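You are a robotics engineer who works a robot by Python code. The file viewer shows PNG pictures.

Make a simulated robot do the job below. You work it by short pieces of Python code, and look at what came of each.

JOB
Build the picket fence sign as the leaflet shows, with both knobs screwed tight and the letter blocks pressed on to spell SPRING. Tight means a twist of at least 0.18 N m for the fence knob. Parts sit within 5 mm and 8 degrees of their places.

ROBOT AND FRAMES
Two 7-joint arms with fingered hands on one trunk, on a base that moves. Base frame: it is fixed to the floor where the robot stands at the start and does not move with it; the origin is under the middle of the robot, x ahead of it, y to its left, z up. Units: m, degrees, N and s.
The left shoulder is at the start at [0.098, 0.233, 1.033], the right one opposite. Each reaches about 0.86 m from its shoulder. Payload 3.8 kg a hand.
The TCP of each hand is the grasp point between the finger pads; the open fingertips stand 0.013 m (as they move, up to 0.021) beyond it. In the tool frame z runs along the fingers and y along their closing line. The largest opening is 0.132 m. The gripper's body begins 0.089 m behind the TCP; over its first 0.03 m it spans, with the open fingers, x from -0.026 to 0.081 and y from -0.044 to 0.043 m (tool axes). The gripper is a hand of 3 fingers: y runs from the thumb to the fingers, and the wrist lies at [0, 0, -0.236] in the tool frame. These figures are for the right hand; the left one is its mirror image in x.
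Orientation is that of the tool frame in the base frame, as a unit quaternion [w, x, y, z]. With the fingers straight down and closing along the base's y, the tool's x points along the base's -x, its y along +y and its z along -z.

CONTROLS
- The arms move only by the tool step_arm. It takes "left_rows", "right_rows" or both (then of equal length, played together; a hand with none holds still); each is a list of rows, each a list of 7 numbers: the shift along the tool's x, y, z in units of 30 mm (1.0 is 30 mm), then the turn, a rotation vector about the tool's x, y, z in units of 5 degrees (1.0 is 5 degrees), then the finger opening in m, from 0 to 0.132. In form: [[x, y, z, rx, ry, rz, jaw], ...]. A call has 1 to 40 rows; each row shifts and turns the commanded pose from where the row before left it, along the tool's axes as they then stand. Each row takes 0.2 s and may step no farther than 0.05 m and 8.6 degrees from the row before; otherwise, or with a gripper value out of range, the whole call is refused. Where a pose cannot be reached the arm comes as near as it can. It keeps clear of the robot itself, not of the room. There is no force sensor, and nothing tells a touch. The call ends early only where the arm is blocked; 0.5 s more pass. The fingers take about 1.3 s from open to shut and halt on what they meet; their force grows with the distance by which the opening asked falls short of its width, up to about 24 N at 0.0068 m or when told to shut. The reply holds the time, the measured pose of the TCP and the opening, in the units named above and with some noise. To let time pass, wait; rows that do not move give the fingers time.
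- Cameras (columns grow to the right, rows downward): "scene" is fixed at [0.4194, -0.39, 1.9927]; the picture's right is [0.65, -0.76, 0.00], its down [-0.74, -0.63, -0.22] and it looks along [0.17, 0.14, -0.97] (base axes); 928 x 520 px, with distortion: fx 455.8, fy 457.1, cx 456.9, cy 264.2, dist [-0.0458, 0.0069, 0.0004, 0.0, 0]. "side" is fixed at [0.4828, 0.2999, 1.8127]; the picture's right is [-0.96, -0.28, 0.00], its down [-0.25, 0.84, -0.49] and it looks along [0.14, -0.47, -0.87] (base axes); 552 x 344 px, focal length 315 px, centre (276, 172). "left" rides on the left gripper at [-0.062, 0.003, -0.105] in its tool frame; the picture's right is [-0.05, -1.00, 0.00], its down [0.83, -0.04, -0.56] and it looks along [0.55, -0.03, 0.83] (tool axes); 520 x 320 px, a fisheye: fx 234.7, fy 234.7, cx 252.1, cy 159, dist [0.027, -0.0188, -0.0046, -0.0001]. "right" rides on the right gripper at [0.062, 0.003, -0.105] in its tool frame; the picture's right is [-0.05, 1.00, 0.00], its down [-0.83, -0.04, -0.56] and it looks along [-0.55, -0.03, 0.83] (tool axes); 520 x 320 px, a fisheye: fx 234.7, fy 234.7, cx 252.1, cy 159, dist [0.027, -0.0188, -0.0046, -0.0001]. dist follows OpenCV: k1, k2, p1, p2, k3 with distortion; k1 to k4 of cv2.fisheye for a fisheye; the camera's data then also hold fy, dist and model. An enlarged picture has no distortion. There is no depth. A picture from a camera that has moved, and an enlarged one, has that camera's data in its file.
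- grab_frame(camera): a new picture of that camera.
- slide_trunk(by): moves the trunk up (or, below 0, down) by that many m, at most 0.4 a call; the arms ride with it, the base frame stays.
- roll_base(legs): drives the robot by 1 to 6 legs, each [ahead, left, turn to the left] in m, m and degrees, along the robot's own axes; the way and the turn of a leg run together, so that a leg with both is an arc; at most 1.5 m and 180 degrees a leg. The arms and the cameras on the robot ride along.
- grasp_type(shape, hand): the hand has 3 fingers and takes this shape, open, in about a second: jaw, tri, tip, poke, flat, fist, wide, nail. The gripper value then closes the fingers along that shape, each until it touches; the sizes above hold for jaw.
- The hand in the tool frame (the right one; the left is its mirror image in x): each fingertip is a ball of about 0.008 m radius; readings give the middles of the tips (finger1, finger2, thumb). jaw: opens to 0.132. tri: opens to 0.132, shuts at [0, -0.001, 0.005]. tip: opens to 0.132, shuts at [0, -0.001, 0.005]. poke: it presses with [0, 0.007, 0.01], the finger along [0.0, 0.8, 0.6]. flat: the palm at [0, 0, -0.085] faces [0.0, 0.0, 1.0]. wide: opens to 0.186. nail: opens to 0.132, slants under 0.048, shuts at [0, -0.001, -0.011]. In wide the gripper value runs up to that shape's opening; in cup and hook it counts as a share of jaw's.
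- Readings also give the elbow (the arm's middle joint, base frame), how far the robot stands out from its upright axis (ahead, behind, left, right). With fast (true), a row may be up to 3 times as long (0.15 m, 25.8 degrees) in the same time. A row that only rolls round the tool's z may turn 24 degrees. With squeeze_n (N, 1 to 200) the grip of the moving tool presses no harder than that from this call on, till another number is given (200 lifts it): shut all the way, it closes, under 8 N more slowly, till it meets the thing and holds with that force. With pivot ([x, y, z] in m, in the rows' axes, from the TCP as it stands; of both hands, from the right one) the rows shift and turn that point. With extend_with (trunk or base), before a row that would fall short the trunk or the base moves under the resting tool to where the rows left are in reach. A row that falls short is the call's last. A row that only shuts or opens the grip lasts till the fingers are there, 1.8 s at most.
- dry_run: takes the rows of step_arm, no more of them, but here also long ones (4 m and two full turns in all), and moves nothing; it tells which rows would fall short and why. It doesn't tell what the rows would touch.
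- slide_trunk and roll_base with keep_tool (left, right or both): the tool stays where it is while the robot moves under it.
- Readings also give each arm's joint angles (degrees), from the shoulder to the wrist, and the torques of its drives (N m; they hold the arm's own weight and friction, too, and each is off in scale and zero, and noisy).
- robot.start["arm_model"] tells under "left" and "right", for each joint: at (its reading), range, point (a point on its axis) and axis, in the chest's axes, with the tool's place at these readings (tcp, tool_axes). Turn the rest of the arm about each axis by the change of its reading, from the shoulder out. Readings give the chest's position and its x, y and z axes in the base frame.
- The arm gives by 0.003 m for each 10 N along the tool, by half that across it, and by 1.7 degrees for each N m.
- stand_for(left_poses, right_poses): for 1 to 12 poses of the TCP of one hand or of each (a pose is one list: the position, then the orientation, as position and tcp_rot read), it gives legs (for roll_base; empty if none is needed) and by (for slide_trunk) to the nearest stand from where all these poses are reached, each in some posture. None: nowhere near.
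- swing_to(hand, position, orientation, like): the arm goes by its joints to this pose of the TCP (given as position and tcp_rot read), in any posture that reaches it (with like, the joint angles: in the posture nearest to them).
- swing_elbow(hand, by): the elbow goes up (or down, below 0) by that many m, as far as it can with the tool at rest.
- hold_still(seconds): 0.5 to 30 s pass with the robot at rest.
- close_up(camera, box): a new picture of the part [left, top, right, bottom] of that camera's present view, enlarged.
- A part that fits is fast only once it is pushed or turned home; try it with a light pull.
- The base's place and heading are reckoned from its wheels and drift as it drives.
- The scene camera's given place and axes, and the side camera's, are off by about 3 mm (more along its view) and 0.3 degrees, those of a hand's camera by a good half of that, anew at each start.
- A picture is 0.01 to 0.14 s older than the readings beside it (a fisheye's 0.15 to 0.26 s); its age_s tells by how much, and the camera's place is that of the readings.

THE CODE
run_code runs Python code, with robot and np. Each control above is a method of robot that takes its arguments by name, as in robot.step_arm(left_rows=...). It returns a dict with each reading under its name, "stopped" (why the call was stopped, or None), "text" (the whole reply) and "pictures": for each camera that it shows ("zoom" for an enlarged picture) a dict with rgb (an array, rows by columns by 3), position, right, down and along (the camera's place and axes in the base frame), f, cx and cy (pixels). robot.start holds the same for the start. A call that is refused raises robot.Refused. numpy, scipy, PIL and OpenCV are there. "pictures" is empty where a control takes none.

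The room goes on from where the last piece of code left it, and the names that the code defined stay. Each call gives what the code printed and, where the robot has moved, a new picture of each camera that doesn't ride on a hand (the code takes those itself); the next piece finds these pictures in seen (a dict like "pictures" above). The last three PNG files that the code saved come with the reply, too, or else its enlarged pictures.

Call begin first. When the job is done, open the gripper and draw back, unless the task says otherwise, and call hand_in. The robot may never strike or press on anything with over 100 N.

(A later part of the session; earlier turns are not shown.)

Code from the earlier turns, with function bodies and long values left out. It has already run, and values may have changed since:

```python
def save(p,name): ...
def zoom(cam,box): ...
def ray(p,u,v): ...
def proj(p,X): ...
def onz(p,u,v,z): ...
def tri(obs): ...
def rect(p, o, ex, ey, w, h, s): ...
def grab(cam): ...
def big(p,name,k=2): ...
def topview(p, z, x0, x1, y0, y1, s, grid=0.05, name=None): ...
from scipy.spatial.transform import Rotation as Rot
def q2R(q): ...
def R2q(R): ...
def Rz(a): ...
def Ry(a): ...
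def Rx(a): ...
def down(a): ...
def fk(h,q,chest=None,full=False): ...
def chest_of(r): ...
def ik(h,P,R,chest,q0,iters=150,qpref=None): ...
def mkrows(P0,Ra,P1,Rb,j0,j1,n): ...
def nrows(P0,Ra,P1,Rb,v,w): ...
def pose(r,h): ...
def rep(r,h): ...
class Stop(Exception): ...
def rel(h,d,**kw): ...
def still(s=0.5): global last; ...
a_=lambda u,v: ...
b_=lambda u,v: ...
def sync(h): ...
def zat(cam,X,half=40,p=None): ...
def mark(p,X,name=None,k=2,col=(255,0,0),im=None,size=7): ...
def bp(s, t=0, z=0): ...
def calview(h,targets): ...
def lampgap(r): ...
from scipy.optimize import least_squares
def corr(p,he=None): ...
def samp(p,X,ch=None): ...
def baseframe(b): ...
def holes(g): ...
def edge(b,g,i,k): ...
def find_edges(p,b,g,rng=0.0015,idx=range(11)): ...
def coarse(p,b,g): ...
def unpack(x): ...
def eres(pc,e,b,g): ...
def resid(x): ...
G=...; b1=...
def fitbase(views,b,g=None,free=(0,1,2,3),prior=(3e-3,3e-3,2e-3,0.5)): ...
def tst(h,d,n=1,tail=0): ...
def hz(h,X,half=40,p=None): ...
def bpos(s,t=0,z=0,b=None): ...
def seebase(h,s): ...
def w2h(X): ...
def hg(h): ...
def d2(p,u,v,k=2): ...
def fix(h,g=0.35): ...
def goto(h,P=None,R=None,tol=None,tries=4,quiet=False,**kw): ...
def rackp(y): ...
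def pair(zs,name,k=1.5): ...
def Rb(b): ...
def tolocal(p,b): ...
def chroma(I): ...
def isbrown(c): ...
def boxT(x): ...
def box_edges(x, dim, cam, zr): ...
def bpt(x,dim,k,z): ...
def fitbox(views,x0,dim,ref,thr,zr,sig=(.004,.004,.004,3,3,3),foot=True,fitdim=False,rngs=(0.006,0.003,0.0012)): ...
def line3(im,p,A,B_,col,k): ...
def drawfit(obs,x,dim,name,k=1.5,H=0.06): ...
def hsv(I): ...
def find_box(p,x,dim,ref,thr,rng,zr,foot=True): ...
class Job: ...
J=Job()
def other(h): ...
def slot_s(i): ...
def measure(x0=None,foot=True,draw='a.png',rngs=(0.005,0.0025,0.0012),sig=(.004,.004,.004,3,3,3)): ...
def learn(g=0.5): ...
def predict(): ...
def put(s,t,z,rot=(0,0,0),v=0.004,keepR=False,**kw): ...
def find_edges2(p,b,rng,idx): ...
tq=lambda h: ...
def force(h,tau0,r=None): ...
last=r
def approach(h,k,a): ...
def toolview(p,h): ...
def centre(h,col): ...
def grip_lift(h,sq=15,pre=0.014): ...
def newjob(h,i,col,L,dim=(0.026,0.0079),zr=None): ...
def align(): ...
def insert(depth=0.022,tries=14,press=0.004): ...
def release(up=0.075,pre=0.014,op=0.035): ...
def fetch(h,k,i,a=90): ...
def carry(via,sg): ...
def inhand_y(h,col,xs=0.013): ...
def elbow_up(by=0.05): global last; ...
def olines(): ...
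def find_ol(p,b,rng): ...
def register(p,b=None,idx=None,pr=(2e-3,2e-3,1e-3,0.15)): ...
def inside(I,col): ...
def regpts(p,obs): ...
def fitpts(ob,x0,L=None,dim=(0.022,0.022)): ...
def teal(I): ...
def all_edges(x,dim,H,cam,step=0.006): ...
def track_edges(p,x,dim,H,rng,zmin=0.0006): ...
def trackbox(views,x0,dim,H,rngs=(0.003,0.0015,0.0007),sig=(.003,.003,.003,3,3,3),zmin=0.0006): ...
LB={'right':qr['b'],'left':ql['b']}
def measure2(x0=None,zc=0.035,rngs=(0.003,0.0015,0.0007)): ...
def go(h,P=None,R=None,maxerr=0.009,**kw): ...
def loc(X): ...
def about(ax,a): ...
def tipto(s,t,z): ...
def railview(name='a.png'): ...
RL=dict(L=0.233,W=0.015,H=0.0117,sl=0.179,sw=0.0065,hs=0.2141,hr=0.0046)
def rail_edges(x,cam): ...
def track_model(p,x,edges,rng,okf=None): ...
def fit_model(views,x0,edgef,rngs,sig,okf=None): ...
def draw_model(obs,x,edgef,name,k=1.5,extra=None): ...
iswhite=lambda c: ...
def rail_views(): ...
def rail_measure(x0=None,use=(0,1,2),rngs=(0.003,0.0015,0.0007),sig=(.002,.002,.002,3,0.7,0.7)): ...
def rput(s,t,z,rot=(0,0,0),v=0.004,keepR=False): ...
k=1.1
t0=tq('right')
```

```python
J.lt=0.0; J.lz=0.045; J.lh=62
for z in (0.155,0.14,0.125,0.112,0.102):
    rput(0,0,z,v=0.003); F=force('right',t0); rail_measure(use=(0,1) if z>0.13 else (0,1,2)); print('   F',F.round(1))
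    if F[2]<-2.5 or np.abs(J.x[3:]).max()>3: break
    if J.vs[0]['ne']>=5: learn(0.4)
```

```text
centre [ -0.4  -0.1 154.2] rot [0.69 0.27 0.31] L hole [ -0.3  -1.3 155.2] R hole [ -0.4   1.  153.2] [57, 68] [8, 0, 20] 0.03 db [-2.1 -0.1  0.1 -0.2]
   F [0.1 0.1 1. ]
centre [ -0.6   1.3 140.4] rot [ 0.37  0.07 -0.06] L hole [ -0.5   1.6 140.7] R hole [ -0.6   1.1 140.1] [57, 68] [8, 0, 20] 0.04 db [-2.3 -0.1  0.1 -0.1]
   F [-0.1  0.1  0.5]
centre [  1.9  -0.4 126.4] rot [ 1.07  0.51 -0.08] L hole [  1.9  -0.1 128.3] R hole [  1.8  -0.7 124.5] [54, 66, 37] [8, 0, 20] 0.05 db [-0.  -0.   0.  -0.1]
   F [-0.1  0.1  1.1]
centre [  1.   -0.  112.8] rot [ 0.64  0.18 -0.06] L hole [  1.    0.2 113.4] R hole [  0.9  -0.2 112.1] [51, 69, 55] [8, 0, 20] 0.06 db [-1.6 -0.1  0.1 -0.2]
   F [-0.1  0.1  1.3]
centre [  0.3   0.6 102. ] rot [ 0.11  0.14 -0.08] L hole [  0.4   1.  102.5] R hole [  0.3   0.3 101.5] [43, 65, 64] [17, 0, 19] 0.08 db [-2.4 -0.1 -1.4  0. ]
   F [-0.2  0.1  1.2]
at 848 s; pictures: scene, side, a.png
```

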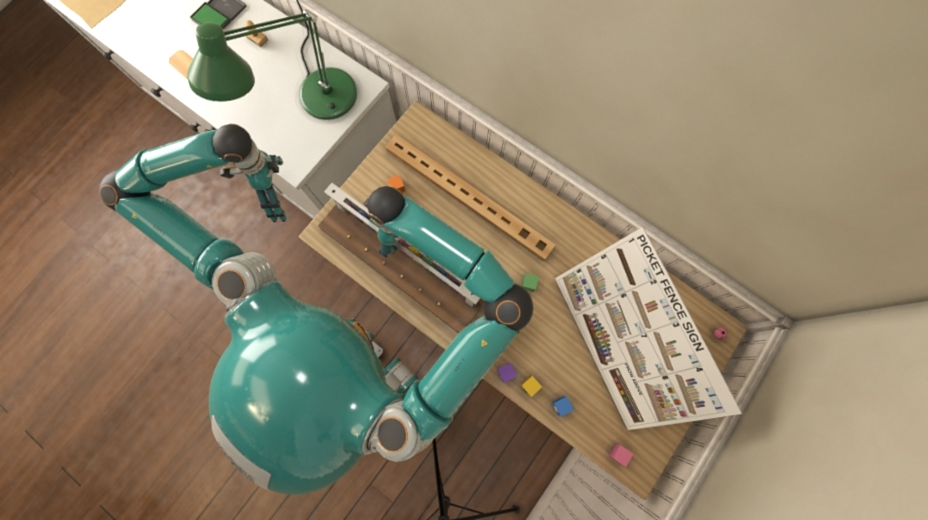

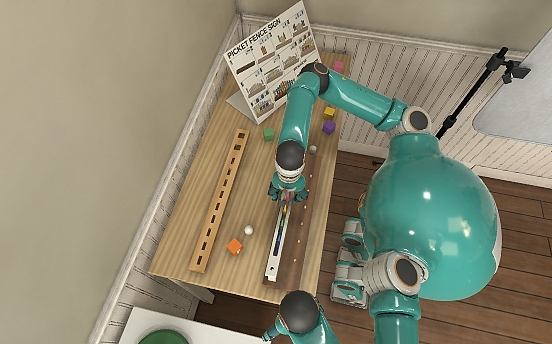

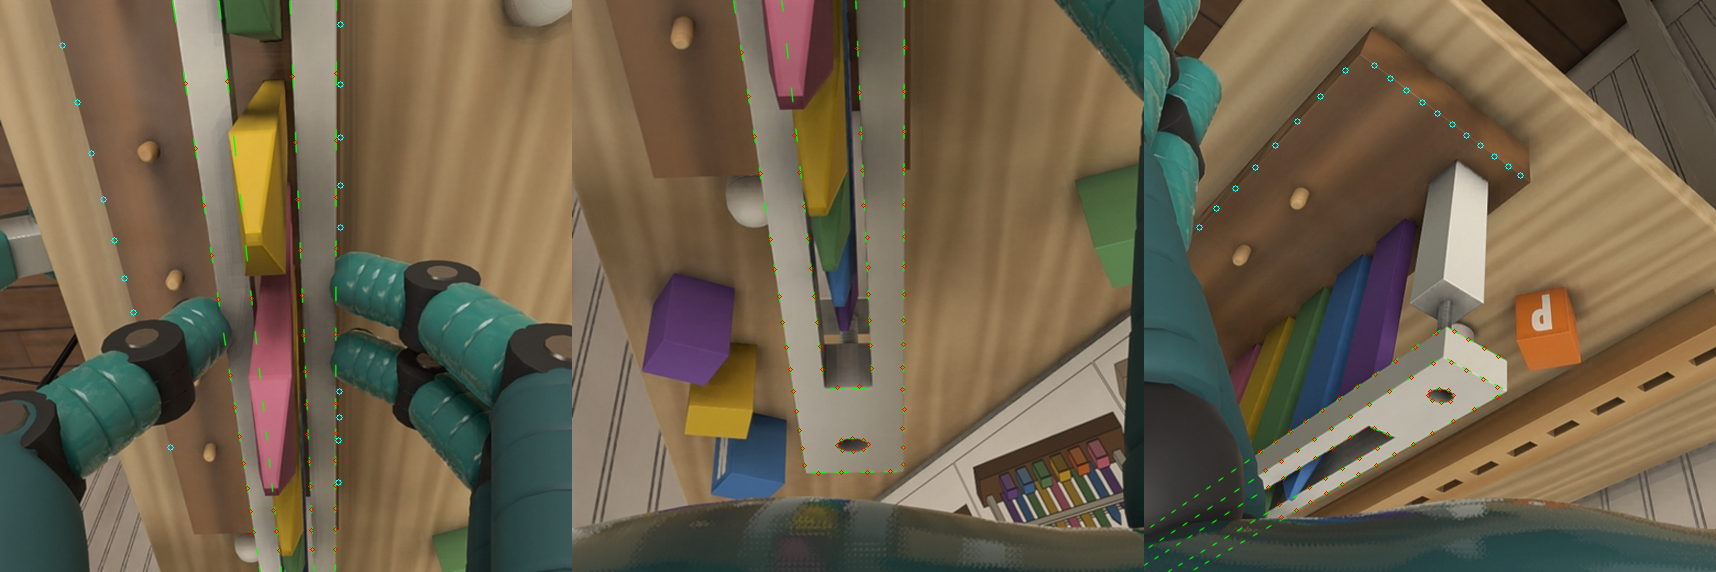

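```python
for z in (0.095,0.090,0.085,0.080):
    rput(0,0,z,v=0.002,keepR=True); F=force('right',t0); rail_measure(sig=(.002,.002,.002,3,1.5,0.7)); print('   F',F.round(1))
    if F[2]<-2 or abs(J.x[4])>0.9: break
big(zoom('side',[255,240,300,290]),'c.png',1.5)
```

```text
centre [ 0.7  0.2 95.1] rot [ 0.12  0.12 -0.09] L hole [ 0.8  0.5 95.6] R hole [ 0.7 -0.2 94.7] [44, 63, 64] [20, 0, 20] 0.08 db [-1.7 -0.1 -0.7 -0.1]
   F [-0.3  0.2  1.7]
centre [-0.4 -0.8 89.8] rot [ 0.21  0.18 -0.1 ] L hole [-0.4 -0.4 90.5] R hole [-0.5 -1.1 89.1] [38, 59, 61] [20, 0, 20] 0.07 db [-2.2 -0.1 -0.9 -0.1]
   F [-0.3  0.3  1.3]
centre [ 0.5  0.4 84.9] rot [ 0.32  0.16 -0.08] L hole [ 0.6  0.7 85.4] R hole [ 0.5  0.1 84.3] [34, 54, 64] [23, 0, 20] 0.09 db [-2.3 -0.1  0.7 -0.2]
   F [-0.3  0.1  1.3]
centre [ 0.8  0.4 80.5] rot [ 0.12  0.22 -0.1 ] L hole [ 0.8  0.8 81.3] R hole [ 0.7  0.  79.6] [32, 47, 60] [23, 0, 19] 0.08 db [-2.1 -0.1 -1.5 -0. ]
   F [-0.4  0.1  2.2]
at 854 s; pictures: scene, side, a.png, c.png
```

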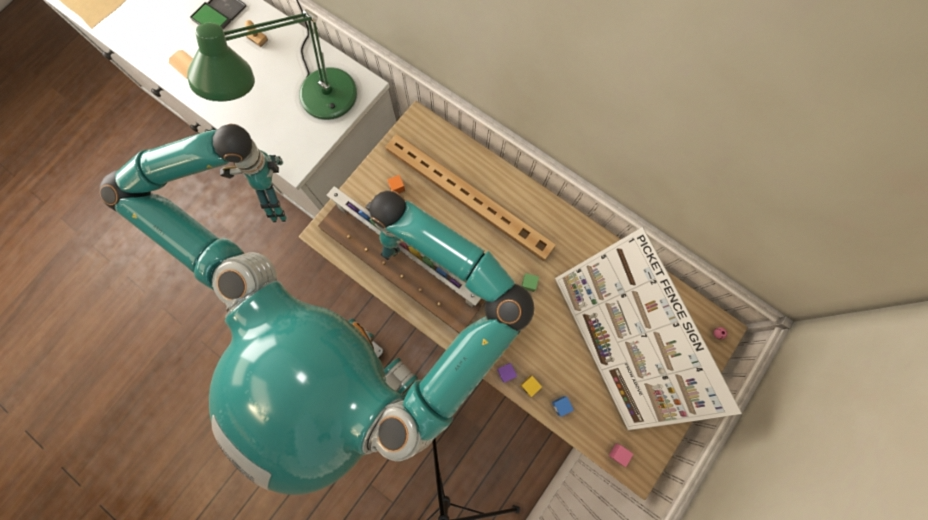

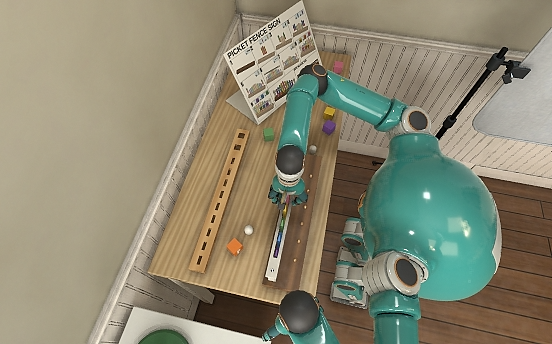

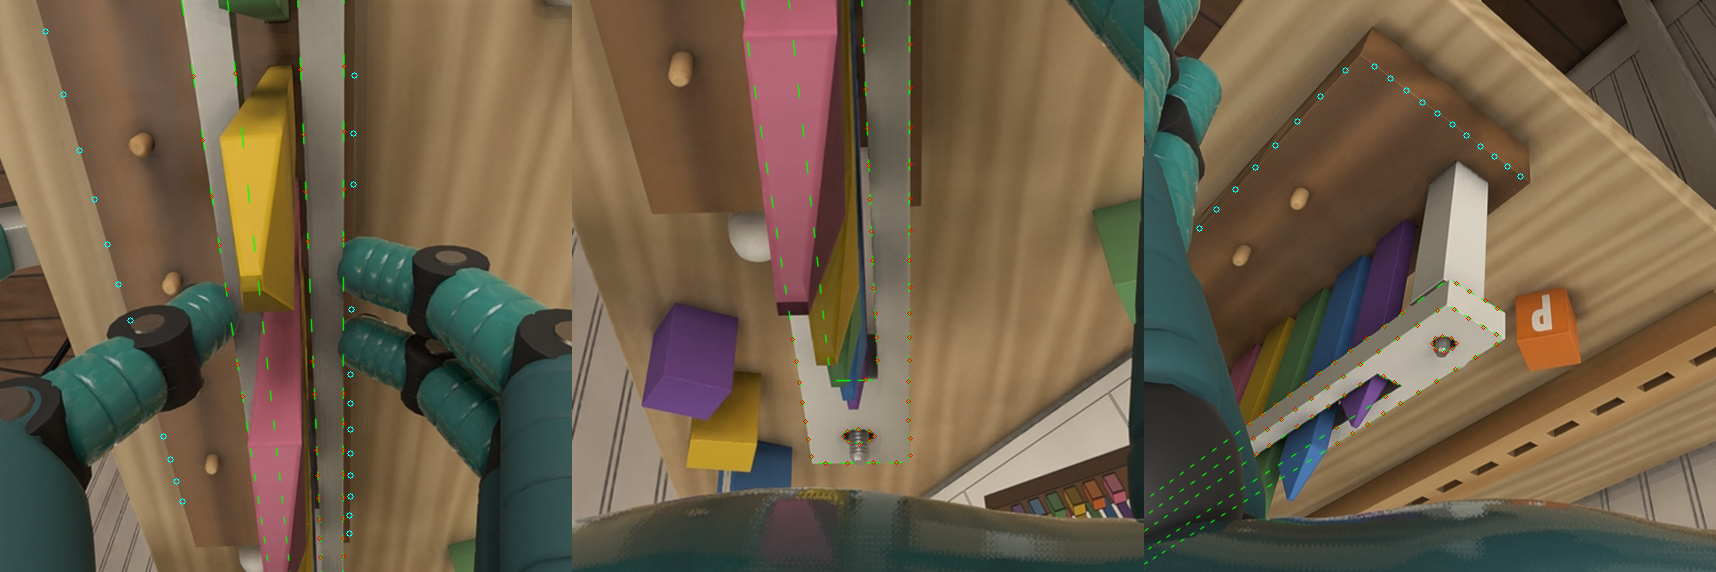

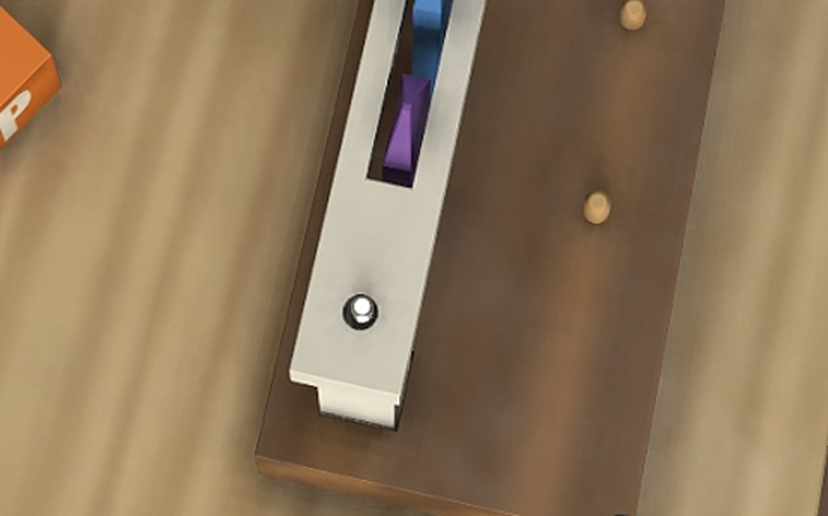

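```python
t0=tq('right')
for z in (0.077,0.075,0.0735,0.072,0.0705):
    rput(0,0,z,v=0.002,keepR=True); F=force('right',t0); rail_measure(sig=(.002,.002,.002,3,1.5,0.7)); print('   F',F.round(1))
    if F[2]<-2: break
go('right',jaw=0.036,quiet=True); go('right',jaw=0.055,quiet=True); still(); xr=J.x.copy(); rail_measure(xr)
rel('right',[0,0,0.105],v=0.012); still(); fix('right')
pair([hz('right',bpos(0.2,0,0.085),25),hz('left',bpos(-0.214,0,0.085),30)],'b.png')
```

```text
centre [-7.8 -4.  82.6] rot [-2.66  0.76  1.12] L hole [-7.7 -8.1 85.6] R hole [-7.9  0.1 79.7] [7, 22, 35] [23, 0, 20] 0.17 db [-1.8 -0.1  0.1 -0.1]
   F [ 0.1 -0.1 -0.9]
centre [ 0.9  0.5 75.5] rot [-1.13 -0.14 -0.14] L hole [ 0.9  1.  74.9] R hole [ 0.8 -0.  76. ] [35, 42, 58] [21, 0, 20] 0.08 db [-2.3 -0.1 -1.4 -0. ]
   F [-0.8  1.  -4.7]
centre [ 0.8  0.3 75.6] rot [ 0.36 -0.17 -0.12] L hole [ 0.8  0.7 74.9] R hole [ 0.7 -0.2 76.2] [38, 42, 59] [24, 0, 20] 0.09 db [-1.8 -0.1 -0.7 -0.1]
right t=860.7 [ 0.5615 -0.0897  1.0269] err mm [ 0.7 -0.2  0.5] deg [ 0.08 -0.11  0.05] w 0.0535 q [144.5, 35.8, -67.2, 92.0, -63.0, 102.3, -90.2] el [ 0.55 -0.38  1.18]
at 861 s; pictures: scene, side, a.png, b.png
```

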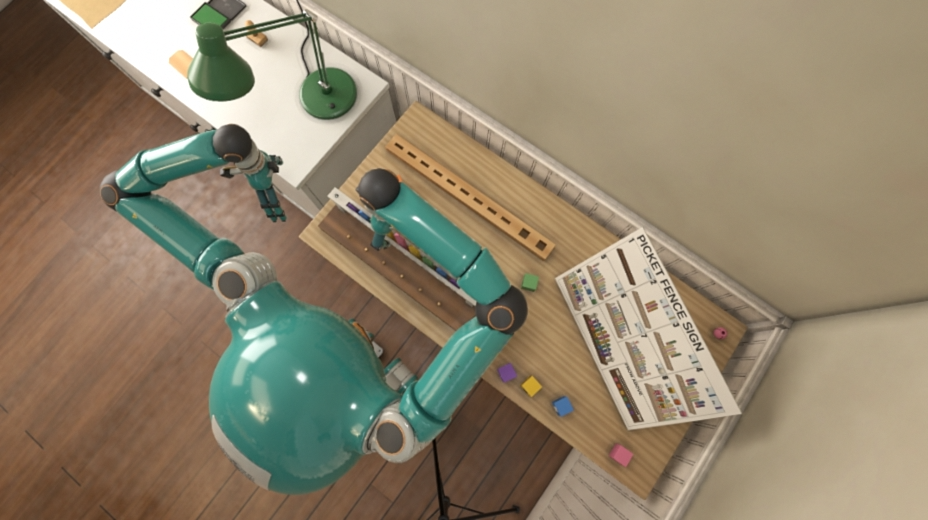

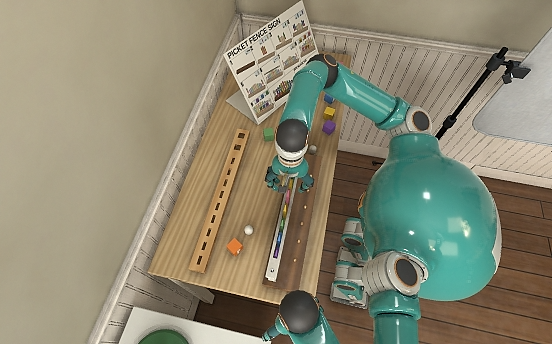

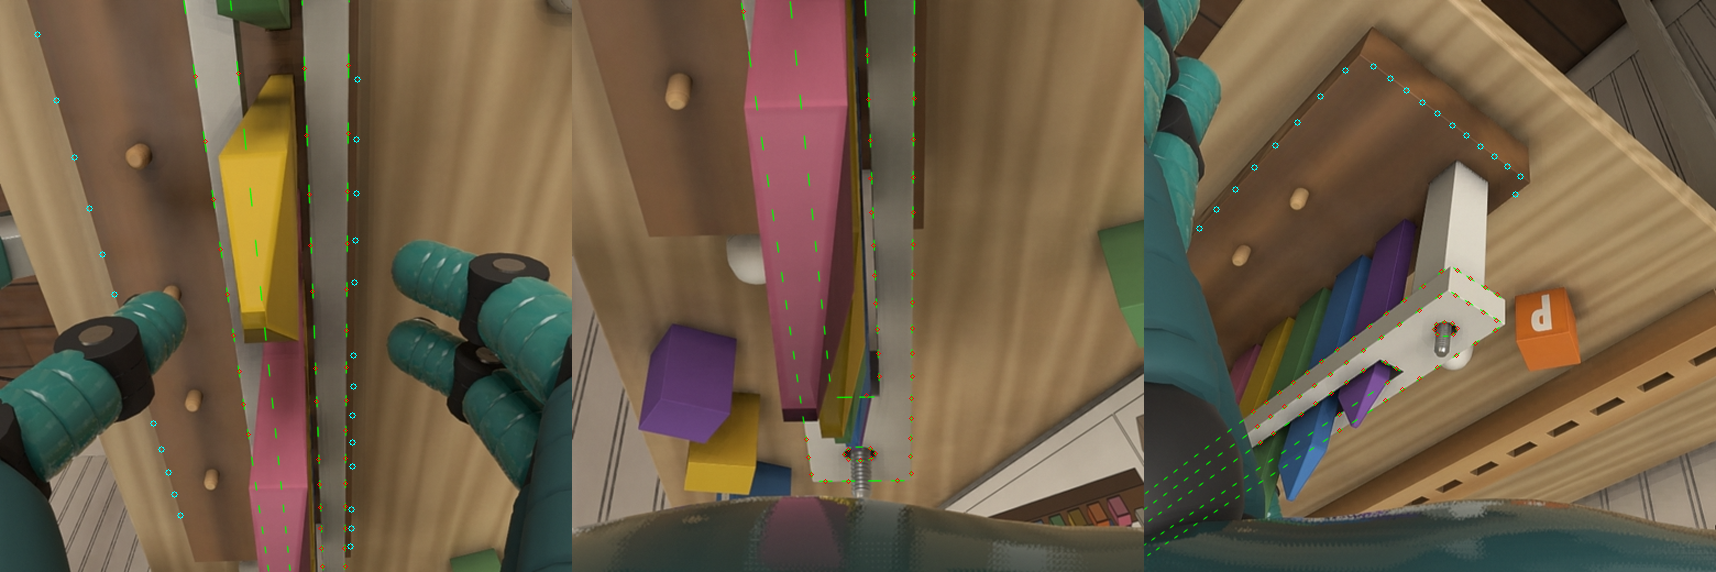

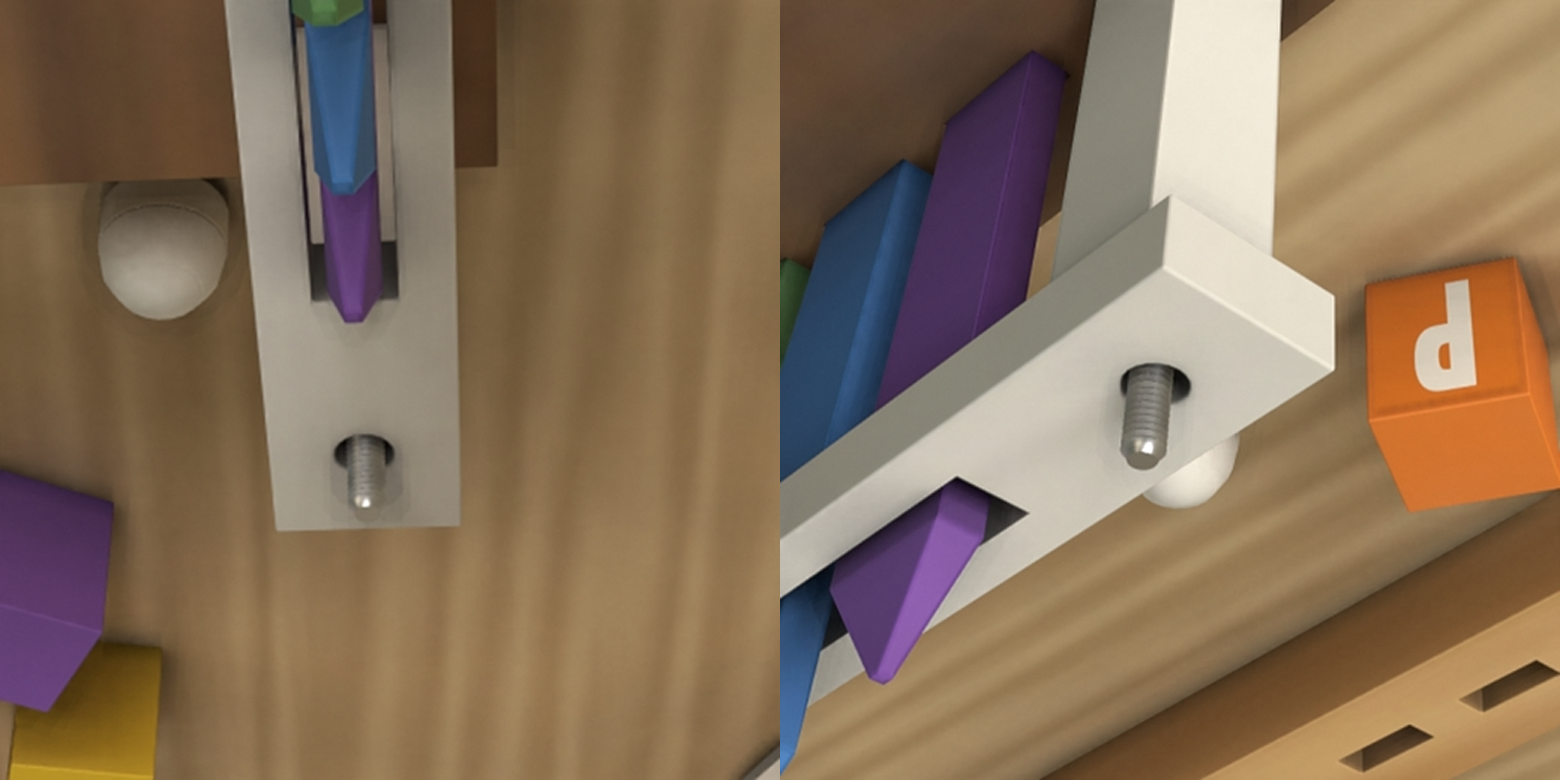

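```python
import inspect
p=grab('scene'); big(p,'scene.png',2)
p=grab('side'); big(p,'side.png',2)
```

```text
at 861 s; pictures: scene.png, side.png
```

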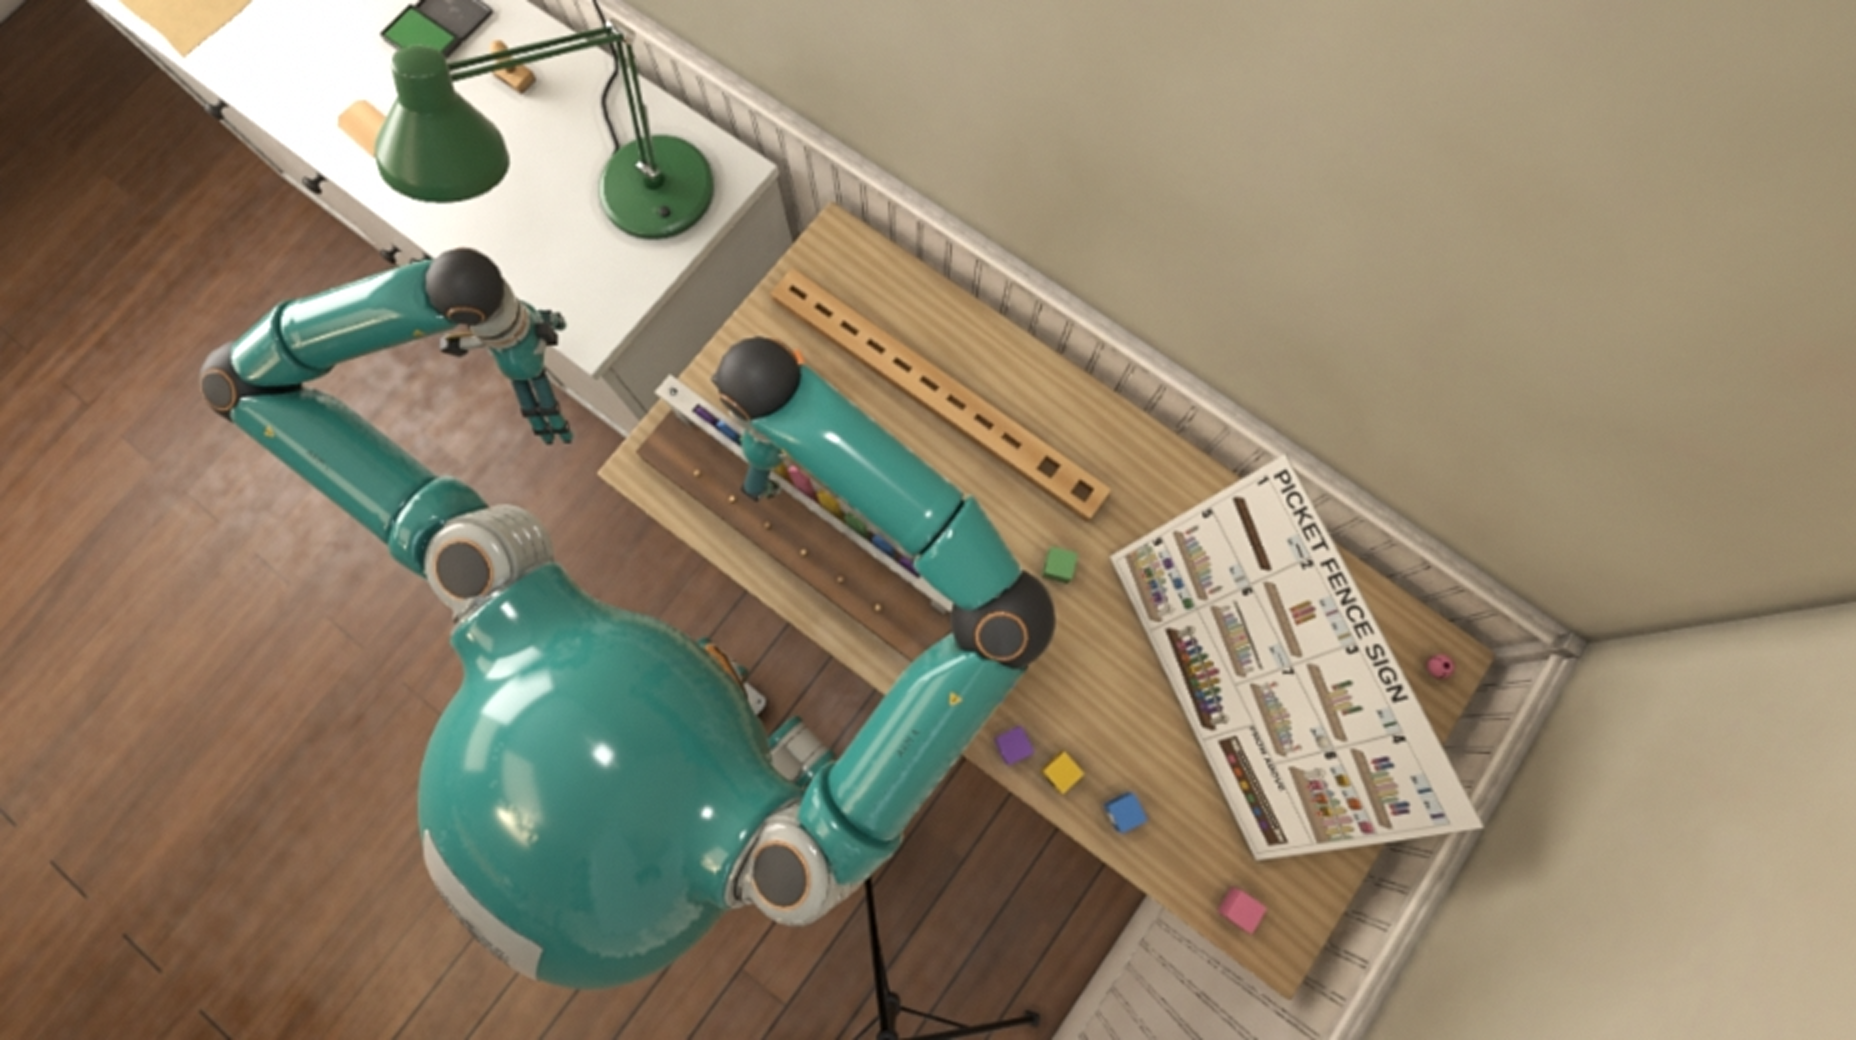

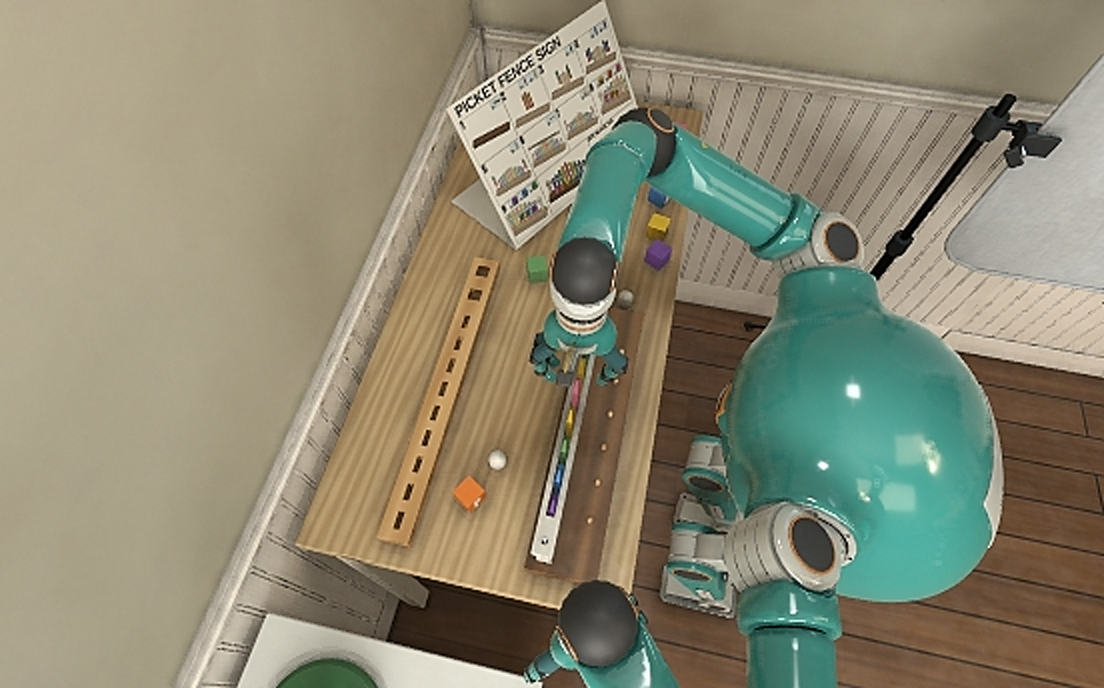

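```python
print(go('right',[0.55,-0.39,1.03],down(183),dry=True))
goto('right',[0.55,-0.39,1.03],down(183),v=0.03,w=8)
goto('right',[0.535,-0.385,0.96],down(93.3),v=0.02,w=8)
K0=np.array([0.535,-0.376,0.815])
p=hg('right'); big(p,'a.png',2)
zk1=hz('right',K0,30); big(zk1,'b.png',1.5)
```

```text
every row is in reach
right fingertips at the last pose, as now bent (base frame): [[0.564, -0.423, 1.024], [0.54, -0.425, 1.025], [0.548, -0.353, 1.026]]
right t=864 [ 0.5525 -0.3881  1.0289] err [ 2.5  1.9 -1.1] rot [ 0.1  0.  -0. ] w 0.0535 q [144.  89. -73. 119. -55. 106. -27.] lamp 0.092
right t=868 [ 0.534  -0.3849  0.9604] err [-1.   0.1  0.4] rot [-0.1 -0.1  0.2] w 0.0535 q [144.  93. -83. 130. -60.  95.  65.] lamp 0.091
at 868 s; pictures: scene, side, a.png, b.png
```

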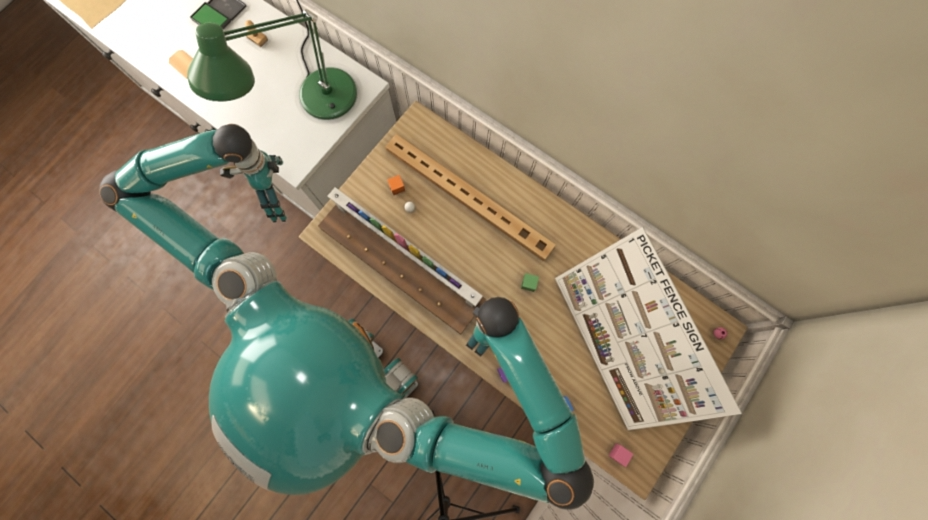

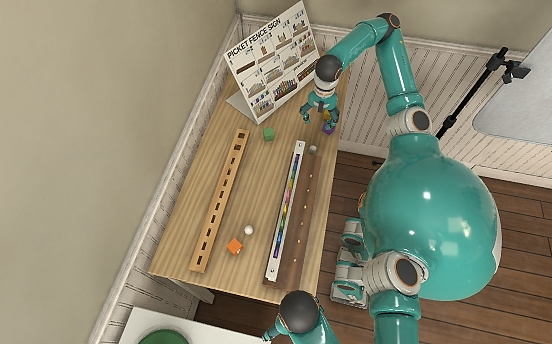

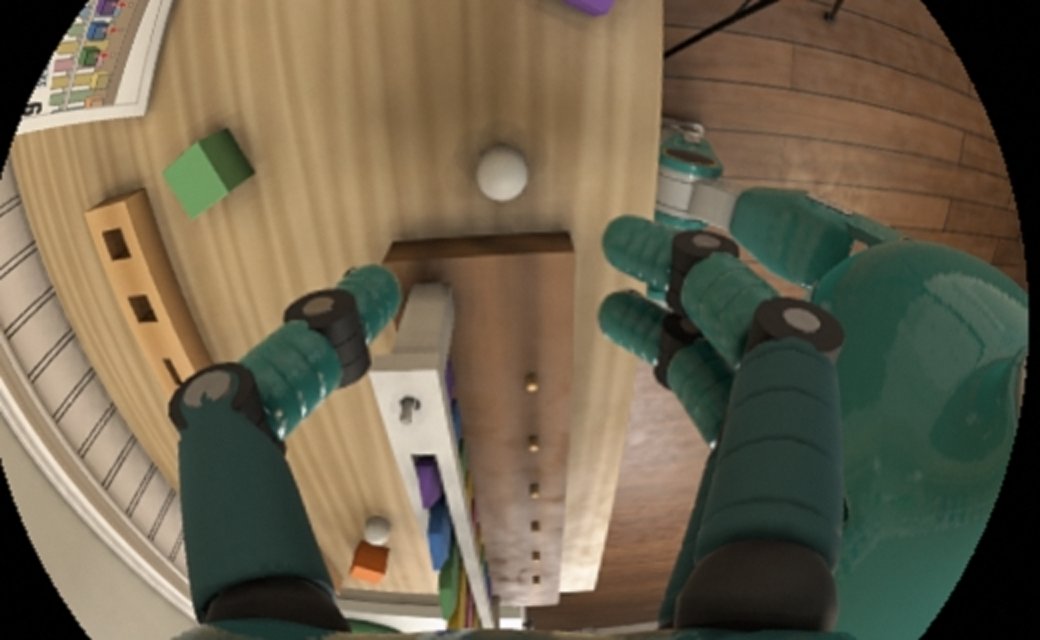

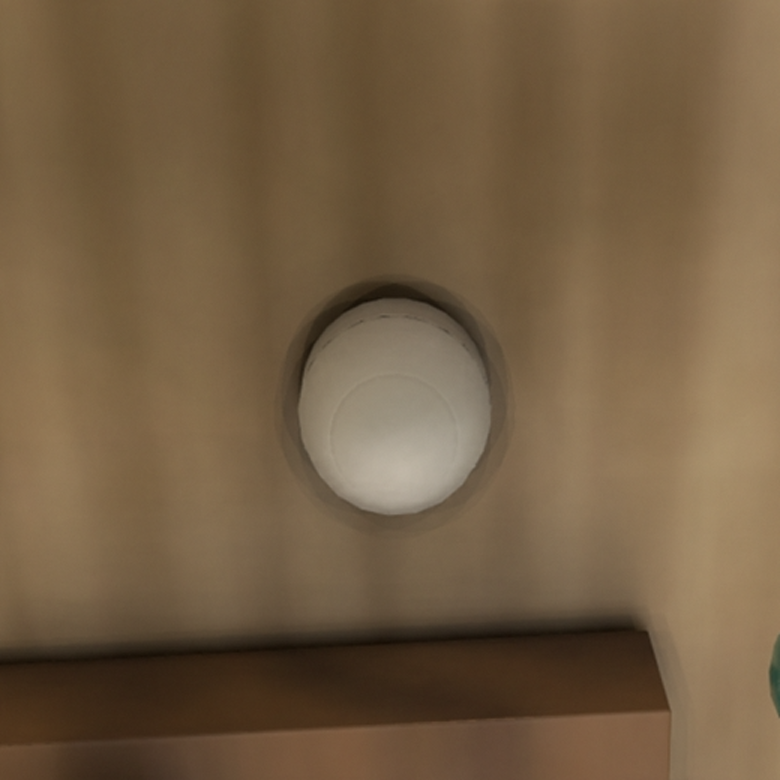

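```python
goto('right',[0.54,-0.50,0.875],down(93.3),v=0.02,jaw=0.08)
p=hg('right'); big(p,'a.png',2)
zk2=hz('right',K0,30); big(zk2,'b.png',1.5)
```

```text
right t=870 [ 0.5375 -0.5025  0.8747] err [-2.5 -2.5 -0.3] rot [-0.1 -0.1  0.2] w 0.0789 q [128. 113. -89. 132. -74.  87.  42.] lamp 0.091
at 870 s; pictures: scene, side, a.png, b.png
```

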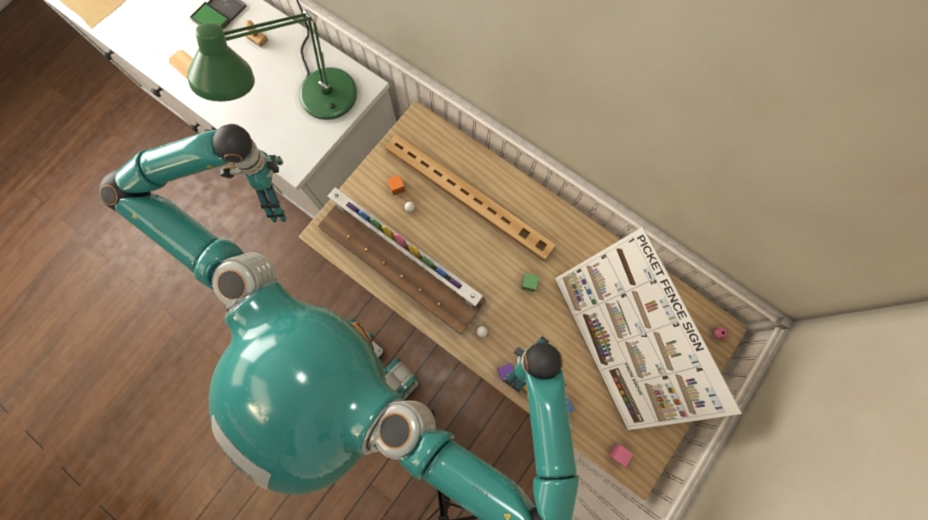

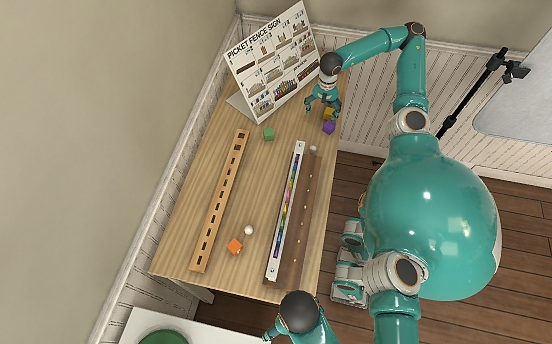

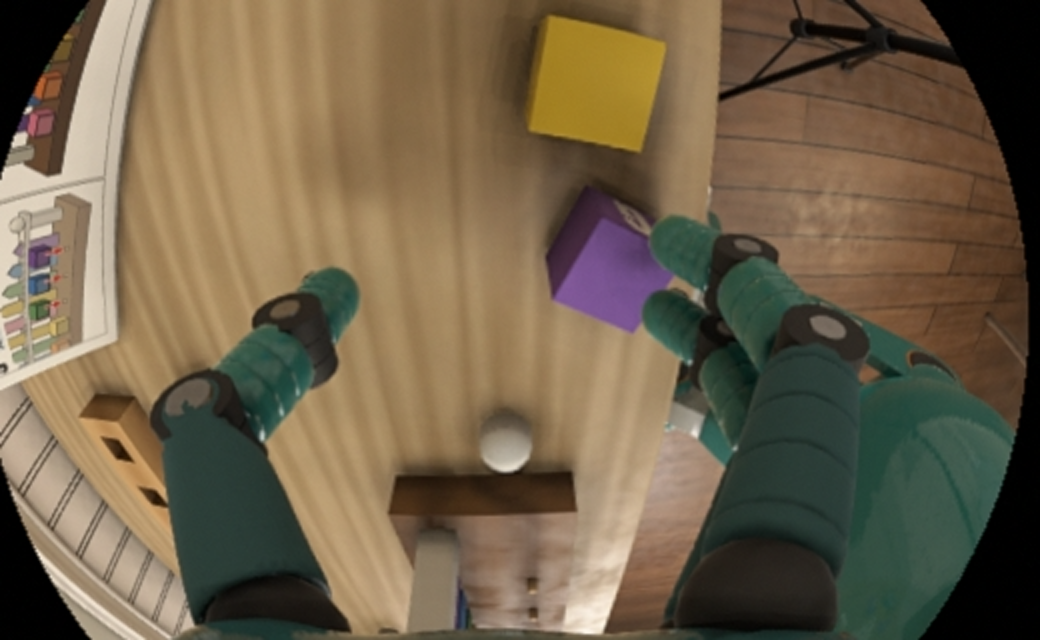

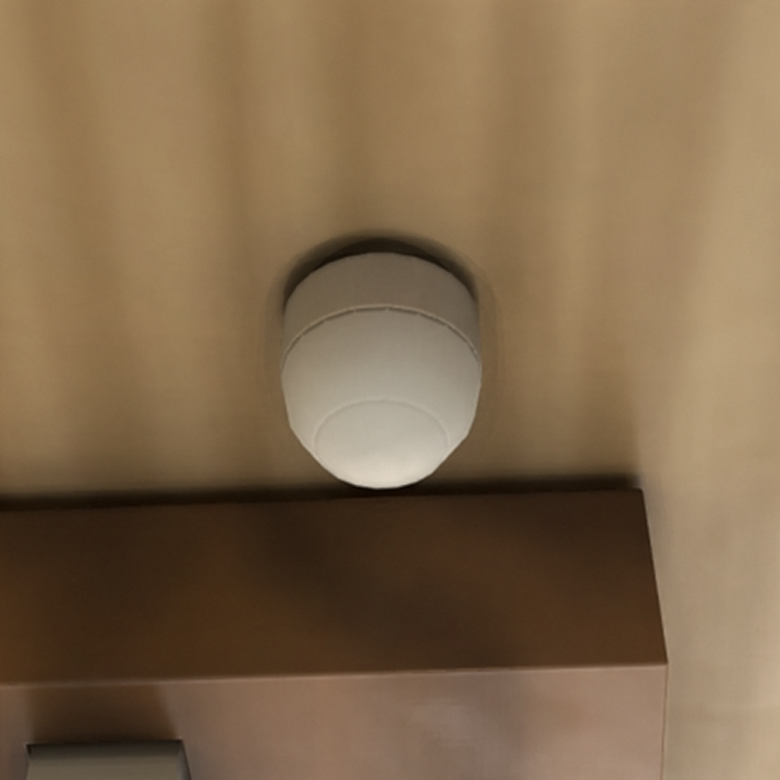

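```python
def dd(u,v,k=1.5): return ((u+.5)/k-.5,(v+.5)/k-.5)
def cres(p,pts,c,r,z,k=1.5):
    out=[]
    for u,v in pts:
        X=onz(p,*dd(u,v,k),z); out.append((np.linalg.norm(X[:2]-c)-r)*1e3)
    return out
B2=[(381,252),(330,263),(432,263),(295,289),(468,289)];S2=[(381,308),(330,319),(432,319),(295,347),(470,346)];U2=[(381,398),(315,440),(447,440),(340,410),(422,410)]
B1=[(395,297),(350,308),(440,310)];S1=[(395,316),(299,410),(491,410),(330,340),(462,340)];U1=[(395,373),(330,437),(459,437)]
def f(x):
    c=x[:2];r,z1,r2,z2=x[2:6]; c2=c+x[6:8]
    return np.r_[cres(zk1,B1,c,r,0.8),cres(zk1,S1,c,r,z1),cres(zk1,U1,c,r2,z2),cres(zk2,B2,c2,r,0.8),cres(zk2,S2,c2,r,z1),cres(zk2,U2,c2,r2,z2),x[6:8]*100]
s=least_squares(f,[0.535,-0.376,0.014,0.812,0.009,0.825,0,0],x_scale=1e-3); print((s.x*1e3).round(1),s.fun.round(2))
c=s.x[:2]+s.x[6:8]
o,d=ray(zk2,*dd(381,489)); 
for z in (0.82,0.825,0.83): print(z,onz(zk2,*dd(381,489),z)[:2]-c)
KR=s.x.copy()
q=register(hg('right')); print(q['b'],q['ne'])
```

```text
[ 534.4 -373.4   14.   810.7    9.   822.2    1.6    2.7] [-0.03  0.09 -0.19 -0.12  0.01  0.    0.04  0.27  0.03  0.03  0.03  0.04 -0.05 -0.13  0.16  0.12  0.21 -0.03 -0.09 -0.31  0.02  0.29  0.07 -0.08 -0.16 -0.22
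  0.16  0.27]
0.82 [0.0001 0.0125]
0.825 [0.0001 0.0059]
0.83 [ 0.0001 -0.0006]
[ 0.5615 -0.0903  0.8317  3.3109] 0
at 870 s; pictures: none, as the robot has not moved
```

```python
KRAD=0.014; KH=0.0107
def knob_edges(x,cam):
    o,R=boxT(x); c=R.T@(cam-o); az=np.arctan2(c[1],c[0]); rho=np.hypot(c[0],c[1]); lim=np.arccos(min(1,KRAD/rho)); E=[]
    for a in az+np.linspace(-lim,lim,13)*0.95:
        e=np.array([np.cos(a),np.sin(a),0]); t=np.array([-np.sin(a),np.cos(a),0])
        E.append((e*KRAD*0.995,t))
    for sg in (-1,1):
        a=az+sg*lim
        for z in (0.003,0.006,0.009): E.append((np.array([np.cos(a)*KRAD,np.sin(a)*KRAD,z]),np.array([0,0,1.])))
    # dome silhouette (ellipsoid a=KRAD,b=KB about z=KH)
    Sc=np.array([KRAD,KRAD,KB]); cc=(c-[0,0,KH])/Sc; L=np.linalg.norm(cc); w=cc/L; u=np.cross([0,0,1.],w); u/=np.linalg.norm(u); v=np.cross(w,u)
    for a in np.linspace(0,2*np.pi,30,endpoint=False):
        m=w/L+np.sqrt(1-1/L**2)*(np.cos(a)*u+np.sin(a)*v); t=(-np.sin(a)*u+np.cos(a)*v)*Sc
        if m[2]>0.1: E.append((m*Sc*0.99+[0,0,KH],t/np.linalg.norm(t)))
    return E
KB=0.015
goto('right',[0.535,-0.43,0.875],v=0.02,jaw=0.05)
goto('right',[0.5355,-0.3735,0.85],v=0.012,tol=0.001)
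zk3=hz('right',[0.5345,-0.3734,0.81],32)
white=lambda I: bool(inside(I[None],'white')[0])
x,obs,m=fit_model([zk3],[0.5345,-0.3734,0.8,0,0,0],knob_edges,(0.004,0.002,0.001),(.004,.004,.003,.05,.05,.05),white)
print(x,m); draw_model(obs,x,knob_edges,'a.png')
x2,obs,m=fit_model([zk2],[0.536,-0.3707,0.8,0,0,0],knob_edges,(0.002,0.001),(.004,.004,.003,.05,.05,.05),white)
print(x2,m); draw_model(obs,x2,knob_edges,'b.png')
```

```text
right t=872 [ 0.5387 -0.4269  0.8773] err [3.7 3.1 2.3] rot [-0.1 -0.1  0.3] w 0.0504 q [135. 101. -92. 136. -72.  85.  58.] lamp 0.092
right t=877 [ 0.5348 -0.3721  0.8505] err [-0.7  1.4  0.5] rot [-0.  -0.   0.2] w 0.0504 q [136.  91. -95. 138. -75.  79.  70.] lamp 0.092
numpy/_core/fromnumeric.py:3860: RuntimeWarning: Mean of empty slice.
  return _methods._mean(a, axis=axis, dtype=dtype,
numpy/_core/_methods.py:144: RuntimeWarning: invalid value encountered in scalar divide
  ret = ret.dtype.type(ret / rcount)
[ 0.5345 -0.3734  0.8     0.      0.      0.    ] nan
[ 0.5362 -0.3719  0.8012 -0.0033 -0.0062 -0.    ] 0.048940740376454406
at 877 s; pictures: scene, side, a.png, b.png
```

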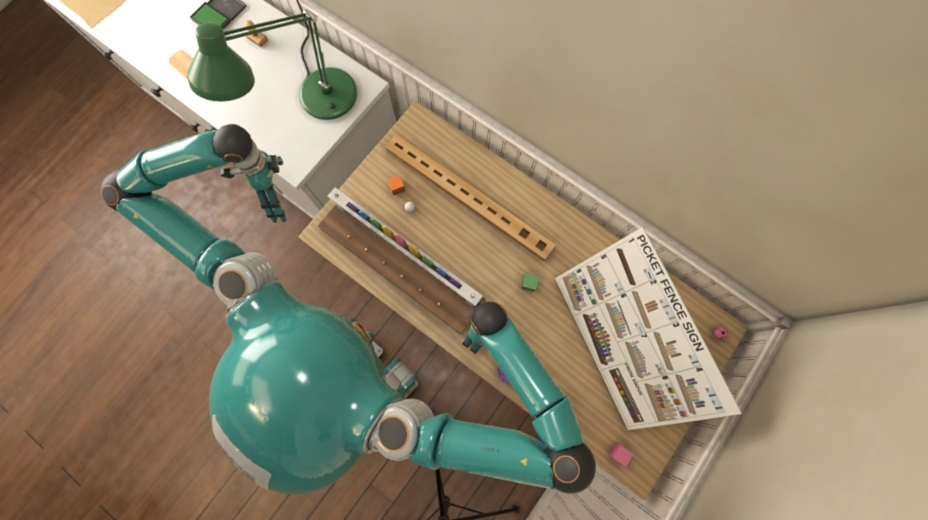

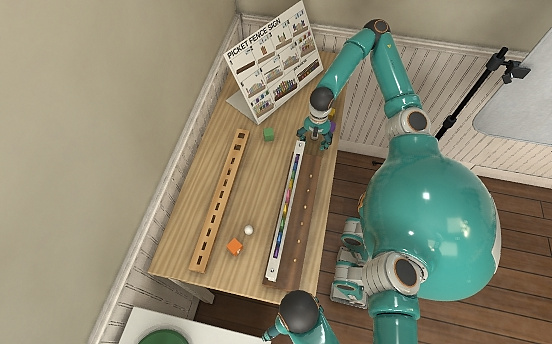

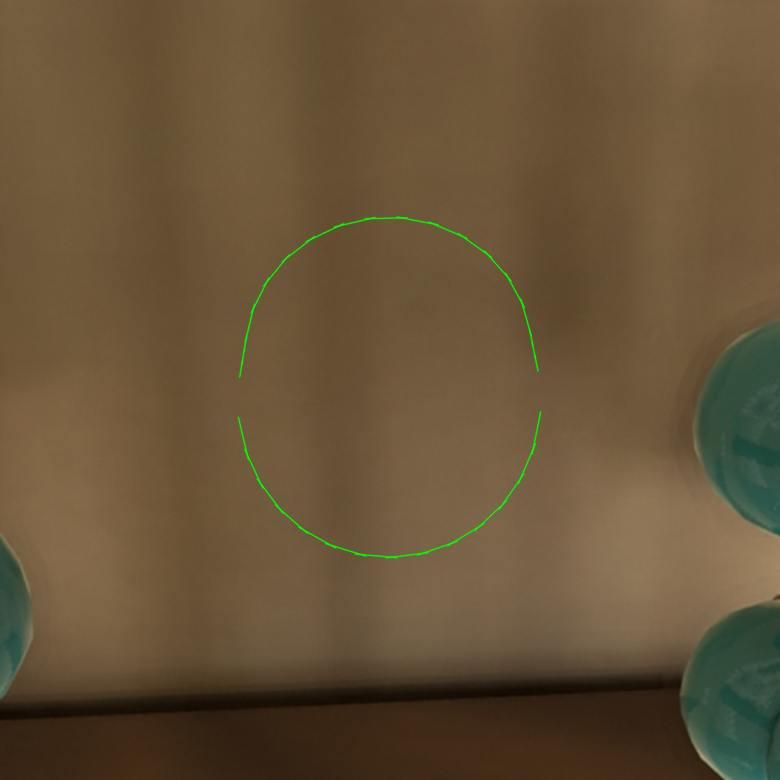

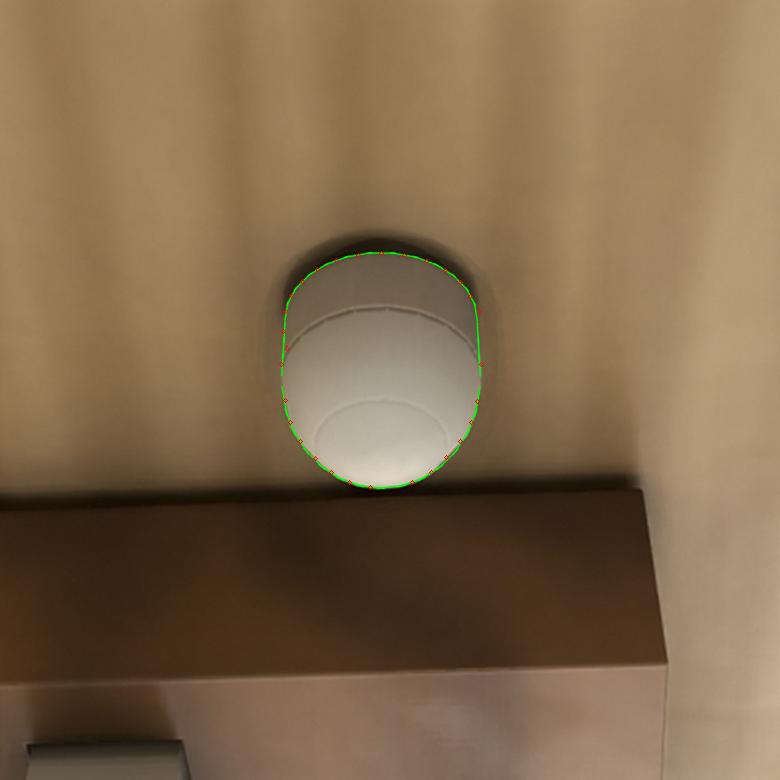

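```python
p=hg('right'); mark(p,[[0.5345,-0.3734,0.81]],'a.png',2)
z=zat('side',[0.5345,-0.3734,0.83],30); big(z,'b.png',1.5)
z=zat('scene',[0.5345,-0.3734,0.83],40); big(z,'c.png',1)
print(zk3['position'],zk3['along'],zk3['f'],zk3['cx'],zk3['cy'],p['position'])
```

```text
[ 0.5359 -0.4378  0.955 ] [ 0.0035  0.5582 -0.8297] 1119.2 244.8 463.6 [ 0.5359 -0.4378  0.955 ]
at 877 s; pictures: a.png, b.png, c.png
```

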